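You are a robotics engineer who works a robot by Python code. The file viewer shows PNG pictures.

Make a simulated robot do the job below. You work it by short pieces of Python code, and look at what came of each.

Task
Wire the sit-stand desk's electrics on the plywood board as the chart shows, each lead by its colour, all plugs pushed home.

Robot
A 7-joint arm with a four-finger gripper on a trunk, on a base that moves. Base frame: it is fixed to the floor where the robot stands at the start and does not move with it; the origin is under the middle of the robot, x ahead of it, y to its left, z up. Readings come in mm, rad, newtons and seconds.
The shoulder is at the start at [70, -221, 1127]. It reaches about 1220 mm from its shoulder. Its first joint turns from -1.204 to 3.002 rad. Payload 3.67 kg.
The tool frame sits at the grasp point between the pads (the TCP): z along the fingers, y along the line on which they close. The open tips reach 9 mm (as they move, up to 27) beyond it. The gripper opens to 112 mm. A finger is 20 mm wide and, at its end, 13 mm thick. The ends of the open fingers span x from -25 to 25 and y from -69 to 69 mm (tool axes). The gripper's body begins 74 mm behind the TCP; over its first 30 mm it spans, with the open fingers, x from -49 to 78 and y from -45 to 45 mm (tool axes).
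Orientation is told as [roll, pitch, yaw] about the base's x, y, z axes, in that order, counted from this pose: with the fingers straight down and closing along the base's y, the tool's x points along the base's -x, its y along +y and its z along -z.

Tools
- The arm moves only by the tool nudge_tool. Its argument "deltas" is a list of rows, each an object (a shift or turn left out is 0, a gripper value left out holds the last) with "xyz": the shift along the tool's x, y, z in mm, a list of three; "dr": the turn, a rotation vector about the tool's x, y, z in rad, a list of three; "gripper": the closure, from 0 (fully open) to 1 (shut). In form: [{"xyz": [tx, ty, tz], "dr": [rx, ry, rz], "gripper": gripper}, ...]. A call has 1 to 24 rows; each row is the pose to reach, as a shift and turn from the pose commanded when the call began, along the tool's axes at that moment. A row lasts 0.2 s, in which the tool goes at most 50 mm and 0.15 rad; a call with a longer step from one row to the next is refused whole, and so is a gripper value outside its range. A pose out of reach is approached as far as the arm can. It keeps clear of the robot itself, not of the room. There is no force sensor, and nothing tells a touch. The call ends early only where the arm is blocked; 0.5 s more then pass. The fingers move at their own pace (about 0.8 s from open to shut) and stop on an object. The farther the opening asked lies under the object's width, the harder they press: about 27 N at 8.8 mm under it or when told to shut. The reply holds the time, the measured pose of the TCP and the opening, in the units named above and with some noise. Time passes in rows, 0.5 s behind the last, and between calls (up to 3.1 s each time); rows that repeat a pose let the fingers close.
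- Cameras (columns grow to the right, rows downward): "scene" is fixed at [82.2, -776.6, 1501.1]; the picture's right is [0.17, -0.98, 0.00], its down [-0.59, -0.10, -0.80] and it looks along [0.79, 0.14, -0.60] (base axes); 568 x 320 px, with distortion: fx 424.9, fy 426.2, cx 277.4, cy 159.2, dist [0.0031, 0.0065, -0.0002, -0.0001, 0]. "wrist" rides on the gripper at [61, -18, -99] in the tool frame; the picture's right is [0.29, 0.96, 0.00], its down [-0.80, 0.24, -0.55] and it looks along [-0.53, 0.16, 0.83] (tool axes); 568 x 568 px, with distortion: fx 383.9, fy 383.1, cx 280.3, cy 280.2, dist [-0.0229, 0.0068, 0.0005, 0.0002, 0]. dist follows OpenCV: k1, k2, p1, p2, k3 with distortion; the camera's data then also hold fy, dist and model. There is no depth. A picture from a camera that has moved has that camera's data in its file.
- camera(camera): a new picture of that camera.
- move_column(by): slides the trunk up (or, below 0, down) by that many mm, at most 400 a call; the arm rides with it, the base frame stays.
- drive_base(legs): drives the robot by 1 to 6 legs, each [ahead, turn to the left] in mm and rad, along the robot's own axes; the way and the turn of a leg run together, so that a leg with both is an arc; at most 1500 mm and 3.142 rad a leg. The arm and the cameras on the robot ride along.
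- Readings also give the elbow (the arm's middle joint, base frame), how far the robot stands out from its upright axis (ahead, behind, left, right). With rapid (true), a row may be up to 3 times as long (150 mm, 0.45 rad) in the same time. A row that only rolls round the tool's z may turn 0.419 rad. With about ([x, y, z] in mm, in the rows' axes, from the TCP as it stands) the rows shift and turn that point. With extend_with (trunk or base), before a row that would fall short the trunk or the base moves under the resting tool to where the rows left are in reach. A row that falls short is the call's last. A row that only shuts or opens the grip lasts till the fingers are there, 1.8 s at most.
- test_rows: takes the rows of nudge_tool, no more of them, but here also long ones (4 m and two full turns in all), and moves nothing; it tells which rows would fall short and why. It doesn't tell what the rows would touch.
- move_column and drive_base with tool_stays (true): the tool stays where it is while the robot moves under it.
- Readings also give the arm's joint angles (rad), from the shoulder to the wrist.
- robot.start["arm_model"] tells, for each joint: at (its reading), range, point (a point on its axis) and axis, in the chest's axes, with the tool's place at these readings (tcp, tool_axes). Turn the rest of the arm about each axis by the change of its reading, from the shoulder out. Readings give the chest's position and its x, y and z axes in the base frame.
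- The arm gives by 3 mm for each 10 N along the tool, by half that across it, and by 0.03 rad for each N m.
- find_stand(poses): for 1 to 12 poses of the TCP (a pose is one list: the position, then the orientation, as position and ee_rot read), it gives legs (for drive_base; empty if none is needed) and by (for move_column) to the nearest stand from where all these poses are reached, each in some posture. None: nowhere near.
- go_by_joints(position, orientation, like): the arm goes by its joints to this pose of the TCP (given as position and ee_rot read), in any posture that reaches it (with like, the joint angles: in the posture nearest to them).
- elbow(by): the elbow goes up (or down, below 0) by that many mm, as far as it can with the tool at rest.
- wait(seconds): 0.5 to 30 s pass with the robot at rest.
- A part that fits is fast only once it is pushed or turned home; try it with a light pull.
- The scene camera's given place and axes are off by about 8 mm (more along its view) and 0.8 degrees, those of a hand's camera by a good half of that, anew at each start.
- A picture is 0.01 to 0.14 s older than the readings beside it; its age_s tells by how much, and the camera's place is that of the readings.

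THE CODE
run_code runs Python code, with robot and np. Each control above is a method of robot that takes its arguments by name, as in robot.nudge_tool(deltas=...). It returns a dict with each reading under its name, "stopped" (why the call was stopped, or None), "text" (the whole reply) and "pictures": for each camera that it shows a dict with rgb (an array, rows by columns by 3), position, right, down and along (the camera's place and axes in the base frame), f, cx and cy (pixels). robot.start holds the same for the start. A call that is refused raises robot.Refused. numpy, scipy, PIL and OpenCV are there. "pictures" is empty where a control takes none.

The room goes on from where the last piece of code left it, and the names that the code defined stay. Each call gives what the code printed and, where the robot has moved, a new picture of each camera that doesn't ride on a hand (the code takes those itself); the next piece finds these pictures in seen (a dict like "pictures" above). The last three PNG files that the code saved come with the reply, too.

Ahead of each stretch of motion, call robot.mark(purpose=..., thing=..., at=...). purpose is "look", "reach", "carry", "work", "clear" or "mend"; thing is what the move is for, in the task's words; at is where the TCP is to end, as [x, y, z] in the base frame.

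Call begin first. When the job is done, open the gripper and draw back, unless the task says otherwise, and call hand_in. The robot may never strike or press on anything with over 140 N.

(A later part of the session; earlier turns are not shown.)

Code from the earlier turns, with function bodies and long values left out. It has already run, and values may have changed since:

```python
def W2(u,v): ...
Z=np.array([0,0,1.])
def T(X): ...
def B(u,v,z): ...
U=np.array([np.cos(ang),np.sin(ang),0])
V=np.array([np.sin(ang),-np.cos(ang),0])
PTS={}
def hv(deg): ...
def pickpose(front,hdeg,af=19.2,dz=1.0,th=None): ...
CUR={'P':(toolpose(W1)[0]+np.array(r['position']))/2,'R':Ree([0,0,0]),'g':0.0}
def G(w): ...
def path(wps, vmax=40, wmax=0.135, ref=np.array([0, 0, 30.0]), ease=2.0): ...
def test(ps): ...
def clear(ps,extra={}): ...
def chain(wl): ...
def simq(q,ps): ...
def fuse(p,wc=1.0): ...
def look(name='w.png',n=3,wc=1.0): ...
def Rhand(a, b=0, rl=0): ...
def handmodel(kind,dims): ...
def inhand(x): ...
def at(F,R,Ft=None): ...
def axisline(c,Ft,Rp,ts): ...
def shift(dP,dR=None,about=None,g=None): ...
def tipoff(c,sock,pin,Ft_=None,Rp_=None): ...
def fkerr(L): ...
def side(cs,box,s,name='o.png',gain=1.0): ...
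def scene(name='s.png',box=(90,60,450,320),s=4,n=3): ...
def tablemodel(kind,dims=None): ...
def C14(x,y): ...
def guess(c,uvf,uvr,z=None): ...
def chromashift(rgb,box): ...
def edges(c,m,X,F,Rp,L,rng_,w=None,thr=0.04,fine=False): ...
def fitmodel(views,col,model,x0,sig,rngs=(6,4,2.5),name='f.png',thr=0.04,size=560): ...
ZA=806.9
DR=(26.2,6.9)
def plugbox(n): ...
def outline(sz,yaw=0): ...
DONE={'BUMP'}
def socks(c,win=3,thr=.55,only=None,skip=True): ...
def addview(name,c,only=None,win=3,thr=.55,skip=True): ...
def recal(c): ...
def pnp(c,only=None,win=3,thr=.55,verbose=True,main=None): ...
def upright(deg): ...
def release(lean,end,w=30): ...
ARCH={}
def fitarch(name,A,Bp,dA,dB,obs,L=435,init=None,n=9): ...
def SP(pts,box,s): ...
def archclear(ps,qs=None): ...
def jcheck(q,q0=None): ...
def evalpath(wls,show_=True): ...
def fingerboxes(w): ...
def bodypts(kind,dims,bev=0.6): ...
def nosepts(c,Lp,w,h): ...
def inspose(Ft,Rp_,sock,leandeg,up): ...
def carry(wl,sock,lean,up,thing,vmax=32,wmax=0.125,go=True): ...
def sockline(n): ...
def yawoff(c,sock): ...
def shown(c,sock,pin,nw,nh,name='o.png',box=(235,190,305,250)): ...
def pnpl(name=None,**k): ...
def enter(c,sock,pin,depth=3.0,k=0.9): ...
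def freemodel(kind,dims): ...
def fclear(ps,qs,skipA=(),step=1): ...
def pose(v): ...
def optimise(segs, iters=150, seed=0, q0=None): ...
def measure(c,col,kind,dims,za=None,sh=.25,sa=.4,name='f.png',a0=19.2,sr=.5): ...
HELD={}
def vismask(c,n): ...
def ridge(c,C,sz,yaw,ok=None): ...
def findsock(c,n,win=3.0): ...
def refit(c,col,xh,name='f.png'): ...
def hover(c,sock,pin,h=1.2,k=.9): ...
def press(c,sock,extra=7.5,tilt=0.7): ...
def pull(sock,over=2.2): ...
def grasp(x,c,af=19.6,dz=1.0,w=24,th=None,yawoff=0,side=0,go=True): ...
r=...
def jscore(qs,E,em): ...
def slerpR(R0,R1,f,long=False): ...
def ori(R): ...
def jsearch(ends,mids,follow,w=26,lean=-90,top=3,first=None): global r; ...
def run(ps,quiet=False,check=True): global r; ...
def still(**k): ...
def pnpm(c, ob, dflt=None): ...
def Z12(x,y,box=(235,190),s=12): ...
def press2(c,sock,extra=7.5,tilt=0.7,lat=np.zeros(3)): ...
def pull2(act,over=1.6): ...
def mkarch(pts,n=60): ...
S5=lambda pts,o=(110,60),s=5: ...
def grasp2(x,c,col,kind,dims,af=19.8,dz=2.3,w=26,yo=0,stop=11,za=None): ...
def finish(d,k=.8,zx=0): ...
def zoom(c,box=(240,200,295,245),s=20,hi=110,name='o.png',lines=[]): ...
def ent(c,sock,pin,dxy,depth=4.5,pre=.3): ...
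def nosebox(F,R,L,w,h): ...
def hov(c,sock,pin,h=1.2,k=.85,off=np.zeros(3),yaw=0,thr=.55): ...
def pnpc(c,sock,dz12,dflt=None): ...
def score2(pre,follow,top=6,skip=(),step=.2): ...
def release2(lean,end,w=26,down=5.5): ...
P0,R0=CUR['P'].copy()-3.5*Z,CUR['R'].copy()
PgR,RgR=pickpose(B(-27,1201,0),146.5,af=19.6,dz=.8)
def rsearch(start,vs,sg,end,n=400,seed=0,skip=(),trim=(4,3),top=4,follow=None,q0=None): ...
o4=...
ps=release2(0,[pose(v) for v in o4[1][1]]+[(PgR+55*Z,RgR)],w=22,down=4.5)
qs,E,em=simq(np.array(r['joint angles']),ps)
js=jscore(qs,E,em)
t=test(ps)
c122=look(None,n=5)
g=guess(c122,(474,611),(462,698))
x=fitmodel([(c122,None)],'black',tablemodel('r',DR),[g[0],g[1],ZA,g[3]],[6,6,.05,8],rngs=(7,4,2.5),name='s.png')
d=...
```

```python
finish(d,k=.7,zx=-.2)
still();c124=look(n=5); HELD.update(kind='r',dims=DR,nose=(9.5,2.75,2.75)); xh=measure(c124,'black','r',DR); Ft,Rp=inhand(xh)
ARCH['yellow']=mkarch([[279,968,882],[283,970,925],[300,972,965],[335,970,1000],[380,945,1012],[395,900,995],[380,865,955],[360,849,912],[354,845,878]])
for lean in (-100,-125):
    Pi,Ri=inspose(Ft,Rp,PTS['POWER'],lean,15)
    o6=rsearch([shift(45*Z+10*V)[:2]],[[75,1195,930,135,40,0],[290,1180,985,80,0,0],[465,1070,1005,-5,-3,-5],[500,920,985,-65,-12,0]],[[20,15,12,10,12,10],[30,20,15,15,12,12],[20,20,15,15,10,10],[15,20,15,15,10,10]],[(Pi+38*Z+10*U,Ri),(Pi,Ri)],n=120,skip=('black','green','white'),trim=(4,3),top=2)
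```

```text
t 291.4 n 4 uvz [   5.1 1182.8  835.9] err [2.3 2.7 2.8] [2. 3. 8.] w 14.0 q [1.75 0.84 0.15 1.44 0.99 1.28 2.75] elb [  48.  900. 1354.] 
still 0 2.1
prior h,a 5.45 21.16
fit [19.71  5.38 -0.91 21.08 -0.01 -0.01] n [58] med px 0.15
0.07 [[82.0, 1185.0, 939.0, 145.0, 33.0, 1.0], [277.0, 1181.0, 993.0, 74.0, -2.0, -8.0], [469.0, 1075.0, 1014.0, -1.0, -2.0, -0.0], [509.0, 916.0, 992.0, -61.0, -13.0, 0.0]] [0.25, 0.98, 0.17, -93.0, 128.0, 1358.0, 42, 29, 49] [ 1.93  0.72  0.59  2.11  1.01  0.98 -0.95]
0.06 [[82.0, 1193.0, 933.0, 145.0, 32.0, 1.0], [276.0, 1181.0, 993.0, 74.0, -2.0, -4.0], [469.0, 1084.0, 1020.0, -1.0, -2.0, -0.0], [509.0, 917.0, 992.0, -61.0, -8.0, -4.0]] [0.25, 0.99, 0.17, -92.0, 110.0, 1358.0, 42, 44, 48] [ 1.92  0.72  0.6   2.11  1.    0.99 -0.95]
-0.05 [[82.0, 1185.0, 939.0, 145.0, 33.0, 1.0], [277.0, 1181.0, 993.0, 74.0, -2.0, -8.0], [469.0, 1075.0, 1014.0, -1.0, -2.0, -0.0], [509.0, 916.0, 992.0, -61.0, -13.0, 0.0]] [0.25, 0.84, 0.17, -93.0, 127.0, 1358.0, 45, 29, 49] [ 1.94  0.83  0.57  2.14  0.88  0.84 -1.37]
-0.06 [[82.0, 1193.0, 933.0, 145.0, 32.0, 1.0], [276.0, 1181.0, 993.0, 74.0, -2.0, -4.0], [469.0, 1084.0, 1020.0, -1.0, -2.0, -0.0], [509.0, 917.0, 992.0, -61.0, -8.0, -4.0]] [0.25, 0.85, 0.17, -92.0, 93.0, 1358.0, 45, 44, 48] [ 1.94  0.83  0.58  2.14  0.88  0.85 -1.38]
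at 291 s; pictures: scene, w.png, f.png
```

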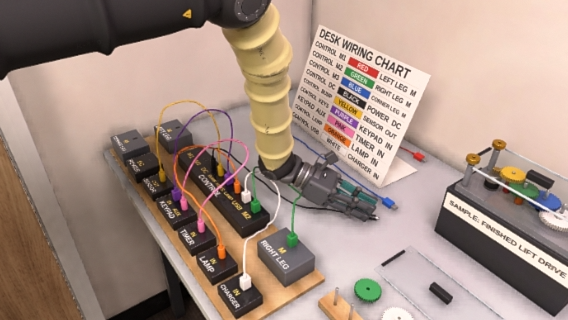

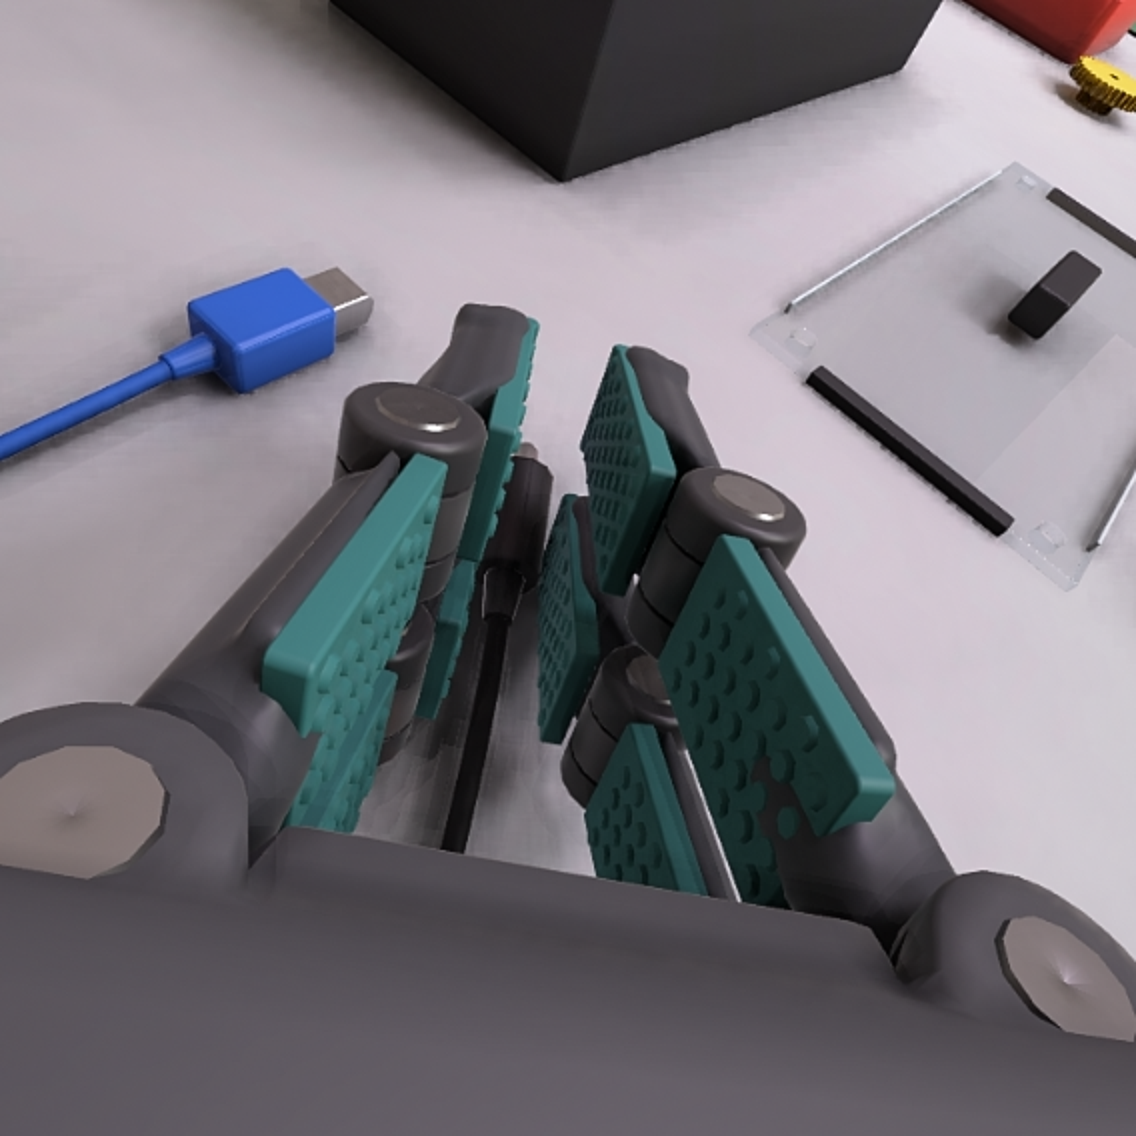

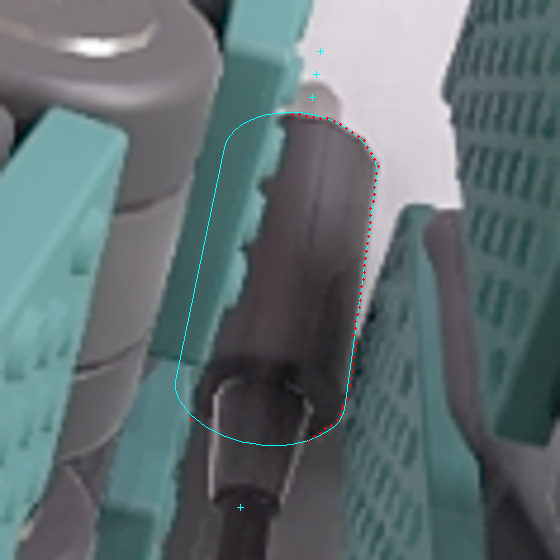

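```python
xh=xh+[.2,0,0,0,-.9,0];Ft,Rp=inhand(xh)
LP=-115
Pi,Ri=inspose(Ft,Rp,PTS['POWER'],LP,15)
w_=[shift(45*Z+10*V)[:2]]+[pose(v) for v in o6[1][1]]+[(Pi+38*Z+10*U,Ri),(Pi,Ri)]
ps,qs=evalpath([w_]);ps=path(w_,vmax=36,wmax=.13);print(len(ps))
robot.mark(purpose='carry',thing='black lead, second plug to POWER DC',at=[float(a) for a in (Pi-15*Z).round()])
run(ps+[ps[-1]])
still();c125=pnp(look(n=5),main='POWER')
tipoff(c125,'POWER',9.5)
shown(c125,'POWER',9.5,2.75,2.75)
side([c124,c125],(225,200,305,330),7,gain=1.8,name='f.png')
```

```text
rows 44 clear {'table': (9.6, 0), 'front': (33.7, 43), 'power': (14.5, 43)}
arches {'yellow': (29, 43, 'body'), 'pink': (4, 0, 'forearm'), 'orange': (24, 0, 'wrist'), 'white': (-13, 0, 'forearm'), 'green': (-34, 0, 'forearm'), 'black': (3, 0, 'wrist')}
margins [0.71 1.14 1.76 0.36 0.86 0.71 0.25] j6min 0.90 dq 0.17 err 0.000 elbow u -92.0 94.0 zmin 1359.0 end [ 1.93  0.8   0.59  2.14  0.91  0.9  -1.19]
46
t 296.7 n 24 uvz [ 423.  1143.7 1057.4] err [ 1.8 -0.2  1.4] [ 0. -3.  0.] w 14.0 q [ 1.98  0.81  0.74  1.27  1.99  1.23 -0.01] elb [  63.  883. 1451.] 
t 301.7 n 23 uvz [431.8 824.6 898.7] err [-1.   1.3  1.5] [-4. -0.  5.] w 14.0 q [ 1.94  0.8   0.58  2.14  0.91  0.9  -1.19] elb [  73.  887. 1435.] 
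still 2 7.4
pnp shift [-0.09 -0.13  0.73] [-0.   0.  -1.4] {'M1': [-0.7, -0.2], 'POWER': [0.0, 0.0]}
tip [-0.55  0.82  7.33] axis [-0.001  0.003 -1.   ]
at 302 s; pictures: scene, w.png, o.png, f.png
```

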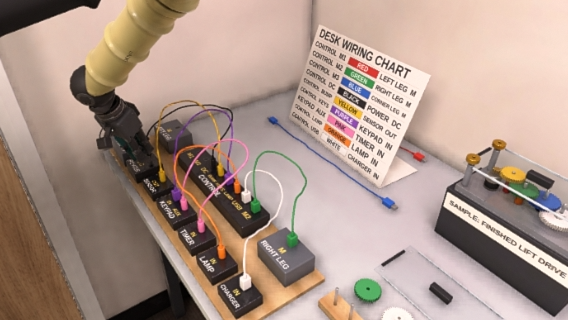

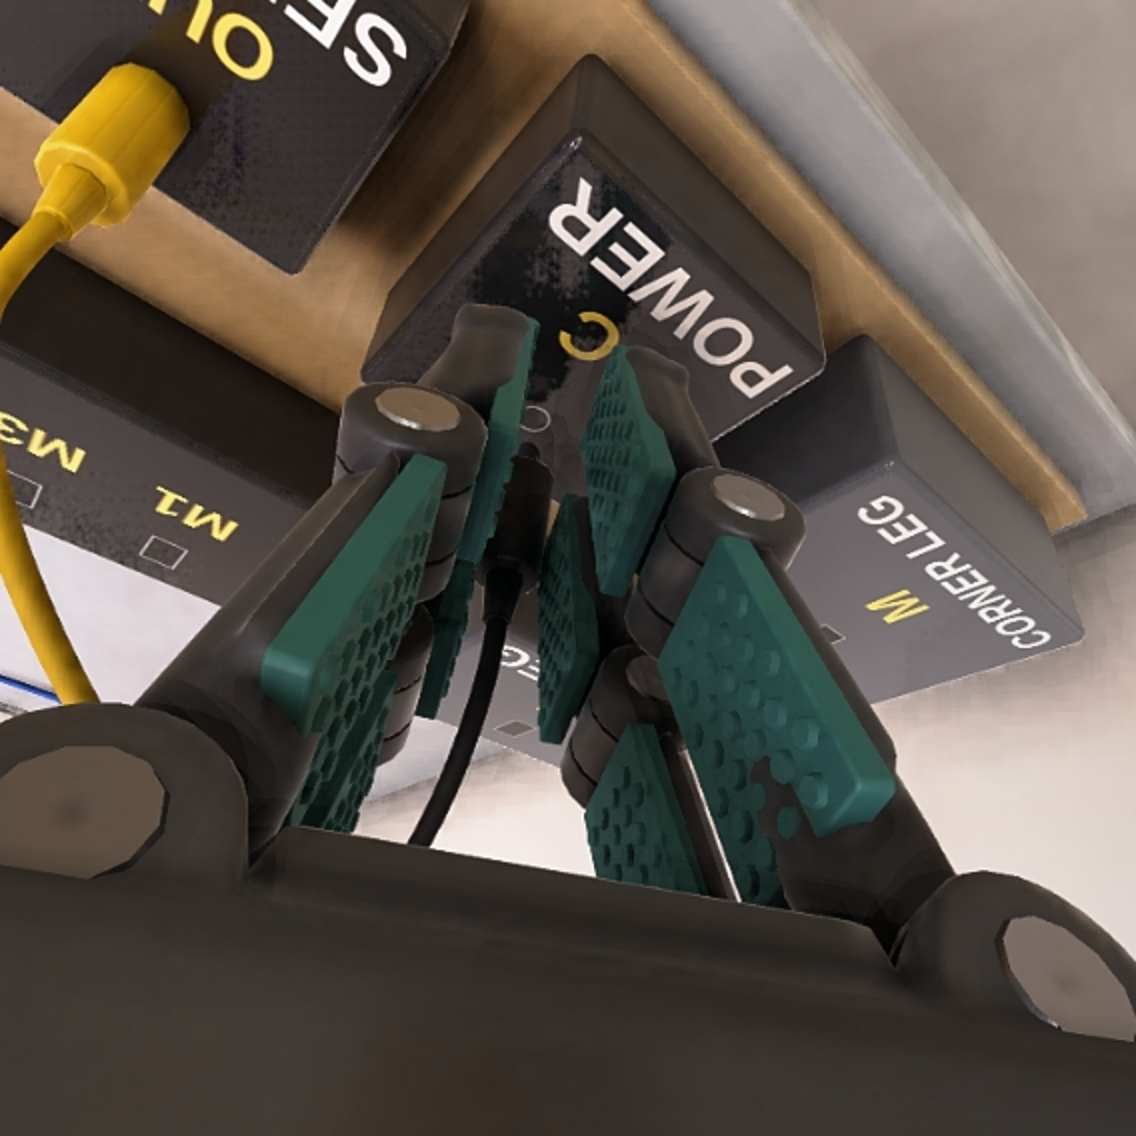

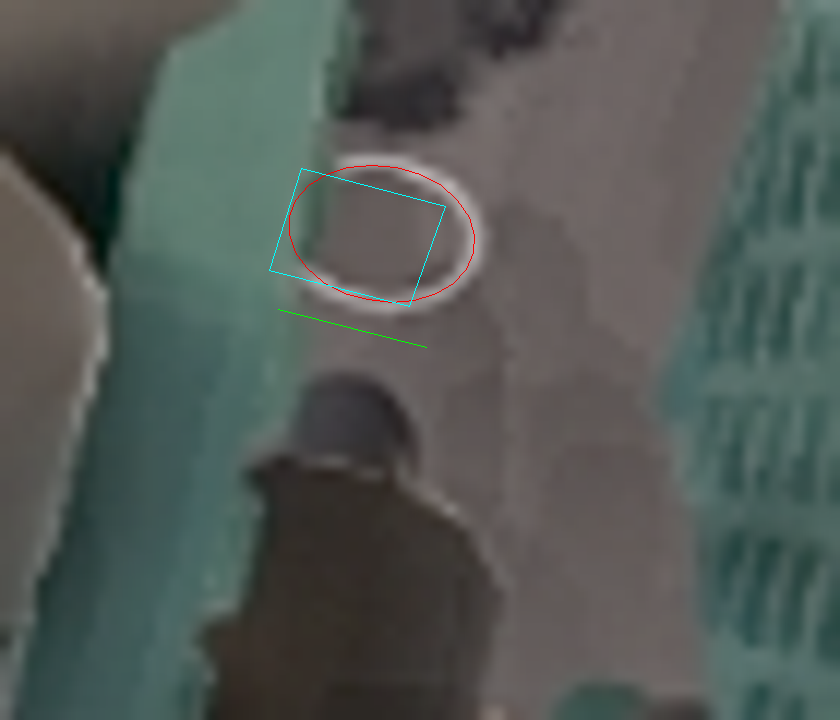

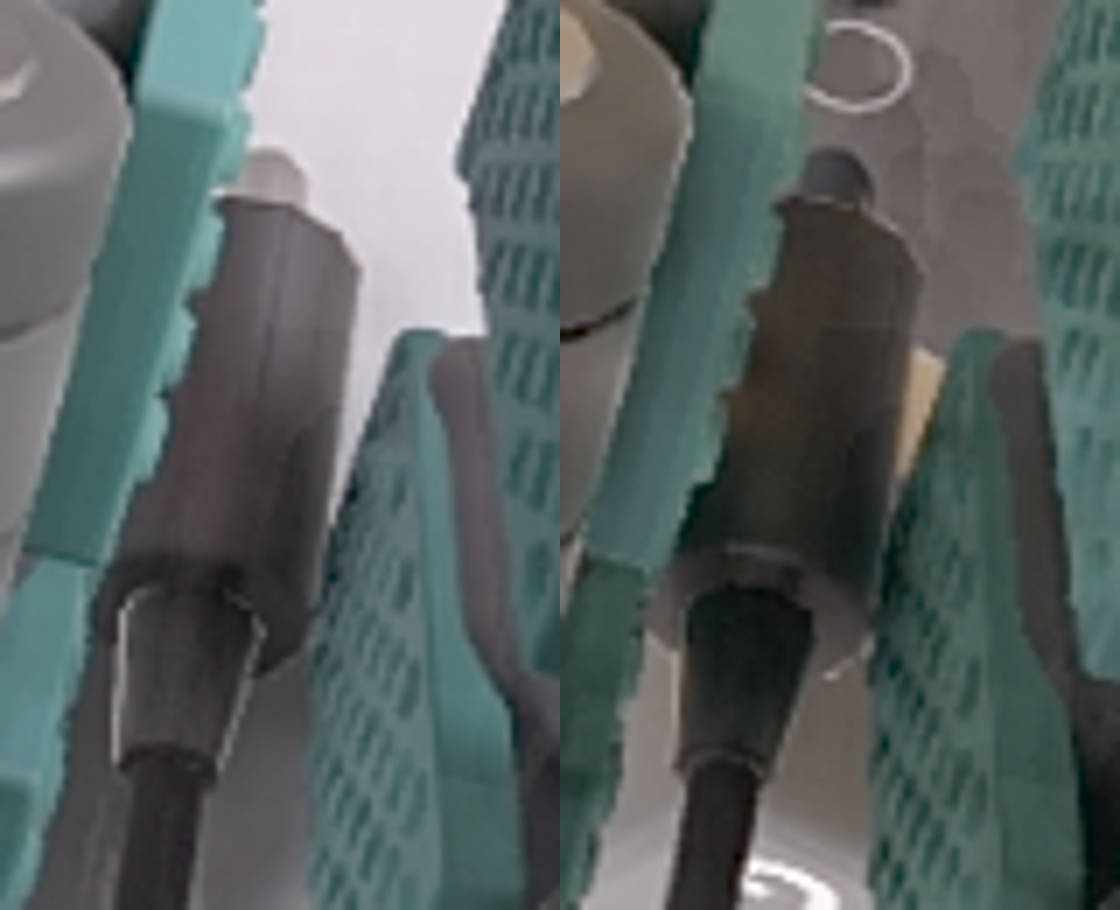

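```python
xh=xh+[0,0,.55,0,.3,0];Ft,Rp=inhand(xh)
robot.mark(purpose='work',thing='black plug into POWER DC',at=[float(a) for a in inspose(Ft,Rp,PTS['POWER'],LP,0)[0].round()])
X,ax=tipoff(c125,'POWER',9.5);dxy=-X*[1,1,0]*.75;h=X[2]
run([shift(dxy*.7-2.5*Z),shift(dxy-5.5*Z),shift(dxy-(h+.3)*Z),shift(dxy-(h+2.5)*Z),shift(dxy-(h+4.7)*Z)])
still();c126=pnpl(thr=.5);tipoff(c126,'POWER',9.5)
side([c125,c126],(235,180,315,280),8,gain=1.6)
```

```text
tip [-0.01  0.57  7.34] axis [ 0.004  0.001 -1.   ]
t 303.4 n 5 uvz [432.2 822.9 889.4] err [-0.7 -0.   4.2] [-7.  0.  2.] w 14.0 q [ 1.92  0.8   0.58  2.13  0.89  0.9  -1.18] elb [  76.  888. 1428.] 
still 2 6.6
pnp shift [-0.28  0.33  0.91] [-0.6 -0.2 -0.1] {'M1': [-0.1, 0.1]}
tip [-0.1  -0.86 -2.18] axis [ 0.004  0.004 -1.   ]
at 304 s; pictures: scene, o.png
```

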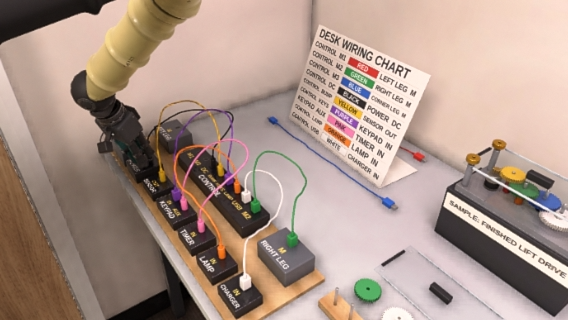

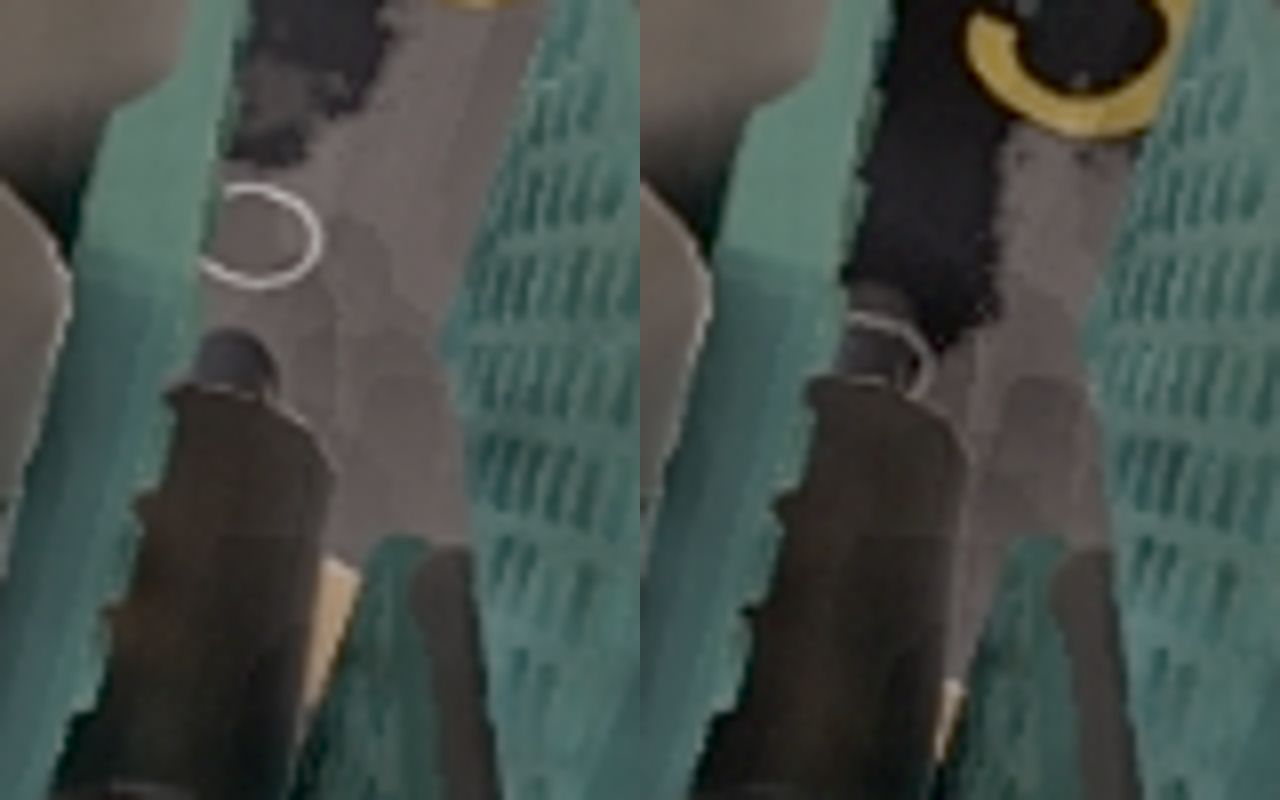

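```python
press2(c126,'POWER',extra=9.7,tilt=1.3,lat=0.5*hv(LP))
still();c127=pnpl(thr=.5);tipoff(c127,'POWER',0);print(np.round(T(c127['Pt']),2))
side([c126,c127],(225,140,335,320),6,gain=1.8)
```

```text
tip [-0.14 -0.9   7.32] axis [ 0.004  0.004 -1.   ]
t 304.5 n 4 uvz [432.8 823.9 881.9] err [-0.2  0.6  8.9] [-21.   8.  -0.] w 14.0 q [ 1.91  0.79  0.58  2.12  0.89  0.89 -1.18] elb [  81.  892. 1421.] 
still 1 7.2
pnp shift [-0.15  0.19  0.41] [-0.3 -0.1 -0.1] {'M1': [-0.1, 0.1]}
tip [-0.05  0.18 -0.01] axis [ 0.004 -0.003 -1.   ]
[432.33 823.8  882.22]
at 305 s; pictures: scene, o.png
```

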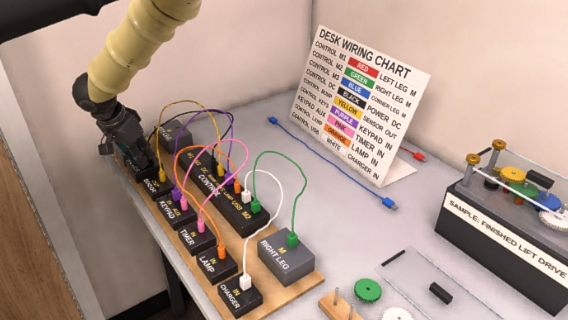

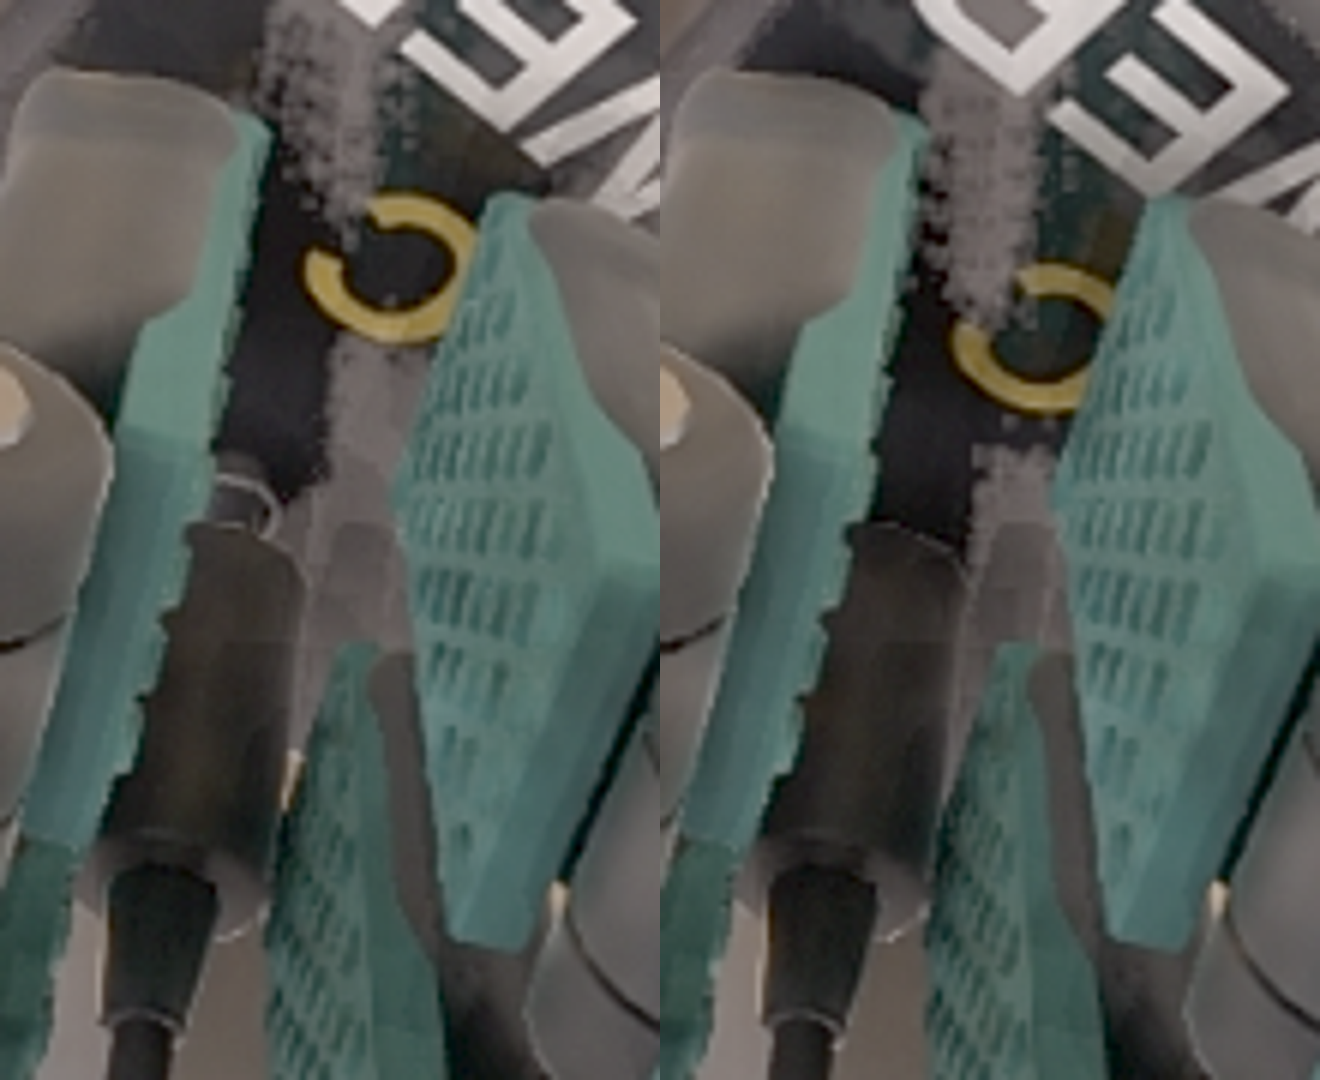

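```python
pull2(r['position'][2],1.4)
still();c128=pnpl(thr=.5,name='w.png');tipoff(c128,'POWER',0)
side([c127,c128],(225,140,335,260),6,gain=1.8)
p=scene('s.png',(110,80,270,200),9,n=8)
```

```text
t 305.3 n 2 uvz [432.9 824.1 882.2] err [ 0.   1.2 -0.5] [ 9. -5.  3.] w 14.0 q [ 1.92  0.79  0.58  2.12  0.91  0.89 -1.19] elb [  78.  890. 1424.] 
still 0 2.8
pnp shift [-0.46  0.32  0.49] [-0.4 -0.2 -0.3] {'M1': [-0.2, 0.1]}
tip [-0.09  0.04 -0.05] axis [-0.001 -0.01  -1.   ]
at 305 s; pictures: scene, w.png, o.png, s.png
```

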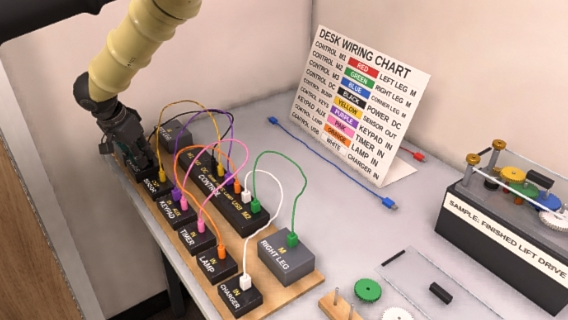

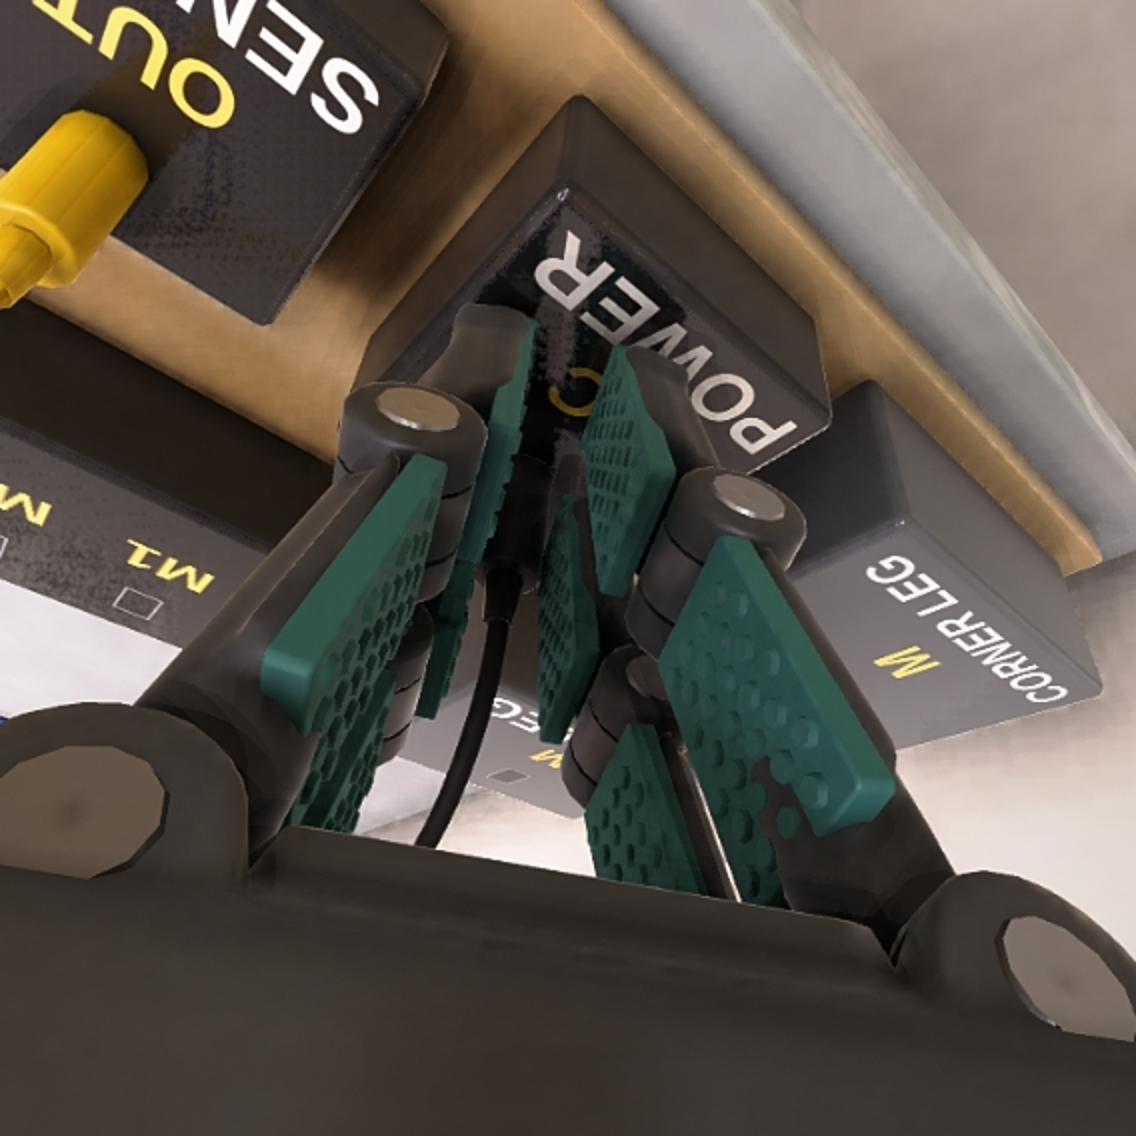

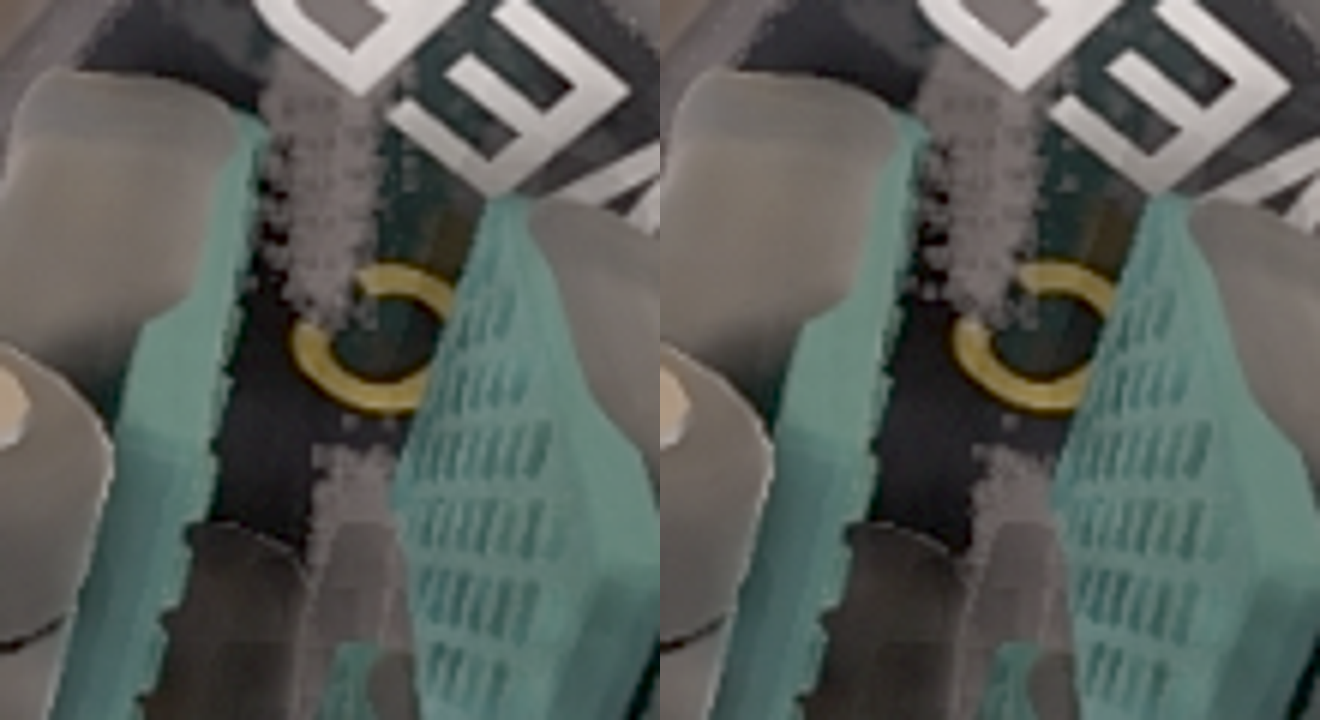

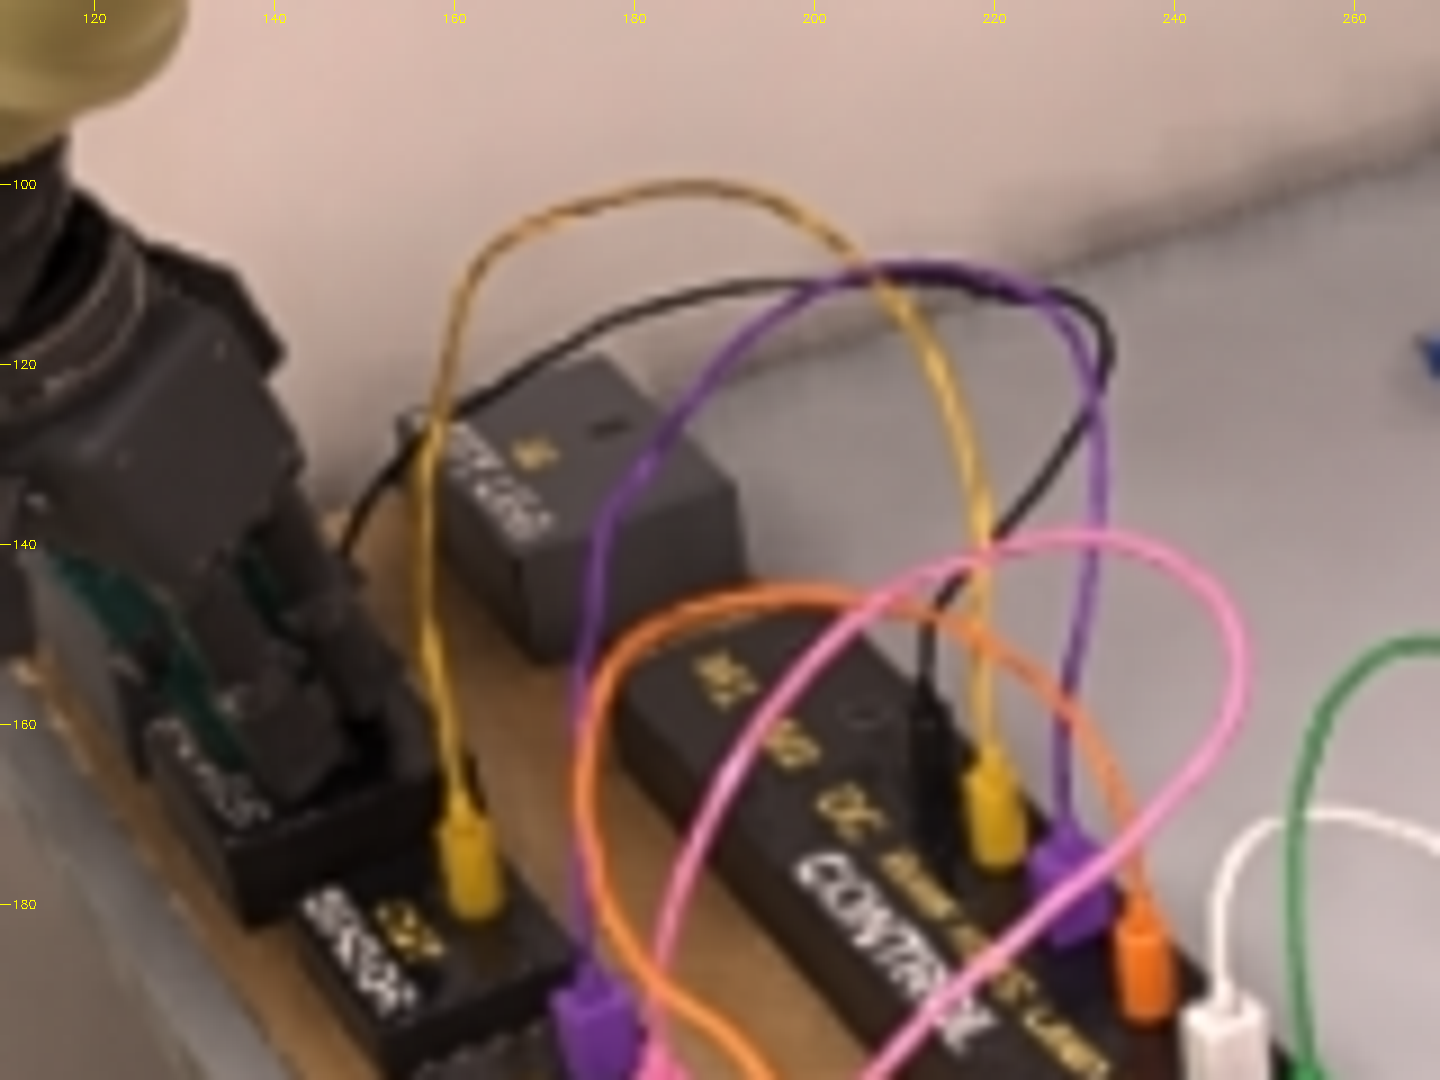

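```python
DONE.add('POWER');plugbox('POWER');HELD.clear()
bp=S5([(925,690),(935,615),(1000,535),(1060,455),(1105,370),(1085,305),(980,283),(800,281),(680,298),(590,333),(480,400),(390,475),(345,555)],o=(110,80),s=9)
bw=[W2(*q) for q in [(495,660),(480,735),(455,795),(428,843)]]
fitarch('black',PTS['DC']+35*Z,PTS['POWER']+35*Z,Z,Z,[(p,bp),(c128,bw)],init=[B(325,1000,940),B(360,1060,970),B(430,1030,980),B(460,950,965),B(455,880,940)])
yp=S5([(988,740),(975,500),(940,370),(880,280),(790,210),(690,187),(580,207),(490,255),(455,340),(428,480),(430,620),(455,770)],o=(110,80),s=9)
yw=[W2(*q) for q in [(20,250),(2,380),(8,520),(35,620),(80,698)]]
fitarch('yellow',PTS['BUMP']+35*Z,PTS['SENSOR']+35*Z,Z,Z,[(p,yp),(c125,yw)],init=[B(290,975,960),B(335,970,1010),B(390,935,1020),B(395,880,985),B(365,852,930)])
Fb,Rb_=inhand([19.8,3.4,-.4,21,0,0])
PgL,RgL=pickpose(B(490.8,1261.3,0),-0.2,af=19.8,dz=2.3)
Pi3,Ri3=inspose(Fb,Rb_,PTS['M3'],0,17.5)
S3=[(PgL+45*Z-10*V,RgL),pose([430,1190,890,0,14,0]),pose([368,1100,880,0,-20,0]),(Pi3+16*Z+14*V,Ri3),(Pi3,Ri3)]
rL=score2((PgL+55*Z,RgL),[[(PgL,RgL)],S3],top=6,skip=('black',))
```

```text
black [[319.0, 969.0, 882.0], [313.0, 983.0, 917.0], [314.0, 1014.0, 939.0], [336.0, 1043.0, 949.0], [370.0, 1055.0, 949.0], [407.0, 1043.0, 945.0], [433.0, 1016.0, 943.0], [447.0, 980.0, 942.0], [454.0, 941.0, 940.0], [456.0, 903.0, 931.0], [450.0, 868.0, 915.0], [444.0, 849.0, 886.0]] cost 55.1
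yellow [[279.0, 968.0, 882.0], [287.0, 974.0, 920.0], [308.0, 985.0, 951.0], [338.0, 990.0, 974.0], [374.0, 986.0, 990.0], [408.0, 971.0, 997.0], [433.0, 943.0, 992.0], [439.0, 909.0, 975.0], [423.0, 882.0, 957.0], [394.0, 864.0, 938.0], [367.0, 852.0, 912.0], [354.0, 845.0, 878.0]] cost 53.7
1.35 [ 1.34  0.82  0.97  0.67  0.5  -0.95  1.11] [0.43, 0.66, 0.14, 54.0, 391.0, 1160.0] arch 30 end [ 2.03  0.03 -0.23  1.61 -0.16 -0.66  2.34]
1.3 [ 1.26  0.85  1.22  0.67  0.27 -0.93  1.18] [0.39, 0.67, 0.15, 31.0, 325.0, 1147.0] arch 21 end [ 2.05  0.2  -0.06  1.61 -0.53 -0.72  2.61]
0.74 [ 1.17  0.86  1.48  0.67  0.03 -0.92  1.27] [0.11, 0.7, 0.16, 14.0, 222.0, 1133.0] arch 12 end [ 2.03  0.45  0.21  1.61 -0.97 -0.91  2.89]
0.47 [ 1.41  0.78  0.73  0.67  0.73 -0.99  1.04] [0.31, 0.65, 0.14, 79.0, 435.0, 1169.0] arch 38 end [ 1.99 -0.09 -0.36  1.61  0.13 -0.65  2.13]
-0.05 [ 0.98  0.84  2.    0.67  2.69  0.95 -1.71] [0.15, 0.8, 0.17, -9.0, 84.0, 1102.0] arch -3 end [ 1.65  0.88  1.02  1.61  1.58  1.45 -0.07]
-0.37 [ 1.46  0.72  0.51  0.67  0.94 -1.04  0.99] [0.22, 0.68, 0.14, 107.0, 469.0, 1176.0] arch 44 end [ 1.95 -0.18 -0.48  1.61  0.37 -0.68  1.95]
at 305 s; pictures: none, as the robot has not moved
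```

```python
P0,R0=CUR['P'].copy()-3*Z,CUR['R'].copy()
def rsearch(start,vs,sg,end,n=400,seed=0,skip=(),trim=(4,3),top=4,follow=None,q0=None):
    rg=np.random.default_rng(seed);vs=np.array(vs,float);sg=np.array(sg,float);out=[];q0=np.array(r['joint angles']) if q0 is None else q0
    if follow:
        sv=dict(CUR);CUR['P'],CUR['R']=end[-1][:2];pf=chain(follow);CUR.update(sv)
    def ev(v):
        ps=path(start+[pose(a) for a in v]+end,vmax=36);qs,E,em=simq(q0,ps);sc,i=jscore(np.vstack([q0,qs]),E,em);mg=i[0];i2=[]
        sc+=min(mg,.3)*2-.04*len(ps)-.02*(((v-vs)/sg)**2).sum()
        if sc>-3:
            mb,ma=fclear(ps[trim[0]:len(ps)-trim[1]],qs[trim[0]:len(ps)-trim[1]],skip,2);sc-=max(0,25-mb)/5+max(0,20-ma)/15
            if follow:
                q2,E2,em2=simq(qs[-1],pf);s2,i2=jscore(q2,E2,em2);sc+=s2-1.35
        else: mb=ma=-99;sc-=5
        return sc,v,[float(a) for a in i]+[len(ps),round(mb),round(ma)],qs[-1],[float(a) for a in i2]
    for k in range(n):
        if k<n*.5: v=vs+sg*rg.normal(size=vs.shape)*(k>0)
        else:
            out.sort(key=lambda o:-o[0]);v=out[rg.integers(3)][1]+sg*rg.normal(size=vs.shape)*.35*(rg.random(vs.shape)<.5)
        out.append(ev(v))
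    out.sort(key=lambda o:-o[0])
    for o in out[:top]:print(round(o[0],2),o[1].round().tolist(),o[2],o[3].round(2),o[4])
    return out
o1=rsearch([(P0+32*Z+18*hv(LP),R0,G(26))],[[470,830,985,-100,-15,0],[505,960,1030,-55,0,0],[470,1160,1000,-10,30,0]],[[15,15,15,15,12,12],[15,30,20,20,20,20],[20,30,20,12,15,20]],[(PgL+55*Z,RgL)],n=400,trim=(5,3),follow=[[(PgL,RgL)],S3])
```

```text
-2.21 [[470.0, 837.0, 992.0, -88.0, -14.0, -4.0], [505.0, 954.0, 1034.0, -58.0, -2.0, -16.0], [469.0, 1167.0, 1005.0, -18.0, 42.0, -7.0]] [0.0, 0.79, 0.2, -54.0, 73.0, 1145.0, 24, 78, 49] [ 1.04  0.85  1.82  0.67  2.86  0.93 -1.76] [0.0, 0.76, 0.17, -5.0, 99.0, 1112.0]
-2.22 [[465.0, 828.0, 986.0, -88.0, -13.0, -4.0], [505.0, 948.0, 1027.0, -58.0, -6.0, -14.0], [473.0, 1176.0, 1005.0, -22.0, 42.0, -10.0]] [0.0, 0.81, 0.2, -47.0, 73.0, 1145.0, 24, 70, 45] [ 1.04  0.85  1.82  0.67  2.86  0.93 -1.76] [0.0, 0.76, 0.17, -5.0, 99.0, 1112.0]
-2.23 [[465.0, 828.0, 988.0, -88.0, -13.0, -4.0], [505.0, 948.0, 1034.0, -58.0, -2.0, -19.0], [469.0, 1176.0, 1005.0, -22.0, 42.0, -10.0]] [0.0, 0.79, 0.2, -55.0, 73.0, 1145.0, 24, 84, 47] [ 1.04  0.85  1.82  0.67  2.86  0.93 -1.76] [0.0, 0.76, 0.17, -5.0, 99.0, 1112.0]
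-2.23 [[465.0, 831.0, 988.0, -88.0, -9.0, -4.0], [497.0, 948.0, 1027.0, -58.0, -6.0, -14.0], [473.0, 1176.0, 1008.0, -22.0, 42.0, -10.0]] [0.0, 0.8, 0.19, -46.0, 73.0, 1145.0, 24, 78, 39] [ 1.04  0.85  1.82  0.67  2.86  0.93 -1.76] [0.0, 0.76, 0.17, -5.0, 99.0, 1112.0]
at 305 s; pictures: none, as the robot has not moved
```

```python
o1=rsearch([(P0+32*Z+18*hv(LP),R0,G(26))],[[470,835,1000,-85,-5,0],[510,960,1055,-20,40,0],[505,1160,1010,0,58,0]],[[15,15,15,20,15,20],[20,35,20,25,15,25],[20,30,20,15,12,20]],[(PgL+55*Z,RgL)],n=500,trim=(5,3),follow=[[(PgL,RgL)],S3])
```

```text
0.05 [[466.0, 832.0, 979.0, -70.0, 6.0, -15.0], [518.0, 950.0, 1067.0, -11.0, 54.0, -35.0], [516.0, 1158.0, 1026.0, 11.0, 67.0, -14.0]] [0.32, 0.08, 0.21, -142.0, 73.0, 1214.0, 33, 73, 28] [ 1.33  0.82  1.01  0.67  0.47 -0.95  1.12] [0.43, 0.66, 0.14, 50.0, 382.0, 1158.0]
0.02 [[468.0, 828.0, 981.0, -65.0, 6.0, -15.0], [518.0, 937.0, 1067.0, -7.0, 54.0, -35.0], [516.0, 1158.0, 1034.0, 11.0, 67.0, -14.0]] [0.3, 0.1, 0.21, -137.0, 73.0, 1212.0, 34, 71, 29] [ 1.32  0.83  1.03  0.67  0.45 -0.94  1.12] [0.43, 0.66, 0.14, 48.0, 378.0, 1157.0]
0.0 [[464.0, 832.0, 979.0, -70.0, 1.0, -10.0], [518.0, 935.0, 1067.0, -11.0, 55.0, -34.0], [501.0, 1164.0, 1026.0, 11.0, 68.0, -14.0]] [0.32, 0.08, 0.21, -149.0, 73.0, 1205.0, 34, 77, 29] [ 1.29  0.84  1.12  0.67  0.36 -0.94  1.15] [0.43, 0.66, 0.14, 40.0, 355.0, 1153.0]
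0.0 [[465.0, 832.0, 979.0, -70.0, 1.0, -10.0], [518.0, 955.0, 1067.0, -11.0, 55.0, -34.0], [501.0, 1164.0, 1026.0, 11.0, 68.0, -14.0]] [0.32, 0.06, 0.21, -148.0, 73.0, 1208.0, 33, 77, 29] [ 1.3   0.83  1.09  0.67  0.39 -0.94  1.14] [0.43, 0.66, 0.14, 42.0, 362.0, 1154.0]
at 305 s; pictures: none, as the robot has not moved
```

```python
ps=release2(LP,[pose(v) for v in o1[0][1]]+[(PgL+55*Z,RgL)],w=26,down=4.5)
qs,E,em=simq(np.array(r['joint angles']),ps);js=jscore(qs,E,em);print(js,len(ps),qs[-1].round(2));clear(ps[4:]);archclear(ps[4:],qs[4:])
t=test(ps)
if js[1][0]>.15 and js[1][2]<.3 and 'every row' in t['text']:
    k=len(ps)-24
    robot.mark(purpose='clear',thing='black plug in POWER DC',at=[float(a) for a in ps[k-1][0].round()])
    run(ps[:k]);c129=look('o.png',n=2,wc=0)
    robot.mark(purpose='reach',thing='blue lead, first plug',at=[float(a) for a in PgL.round()])
    run(ps[k:])
    still();c130=look()
```

```text
(np.float64(0.9761018580405382), (np.float64(0.32), np.float64(0.09), np.float64(0.21), np.float64(-142.0), np.float64(78.0), np.float64(1214.0))) 35 [ 1.33  0.82  1.01  0.67  0.47 -0.95  1.12]
rows 31 clear {'pPOWER': (29.2, 0), 'chart': (20.2, 30)}
arches {'yellow': (23, 1, 'fingers'), 'black': (22, 0, 'fingers')}
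every row is in reach
t 308.0 n 11 uvz [ 458.8  823.  1026.5] err [-0.6  1.7  3.2] [-4. -2.  0.] w 26.1 q [ 2.07  1.    0.76  2.1   1.55  0.83 -0.95] elb [ -35.  873. 1451.] 
t 313.2 n 24 uvz [ 457.  1263.3  891.6] err [2.2 1.8 1.3] [ 4. -2.  4.] w 26.1 q [ 1.32  0.81  1.02  0.64  0.45 -0.96  1.13] elb [  76.  888. 1214.] 
still 5 17.8
at 313 s; pictures: scene, o.png, w.png
```

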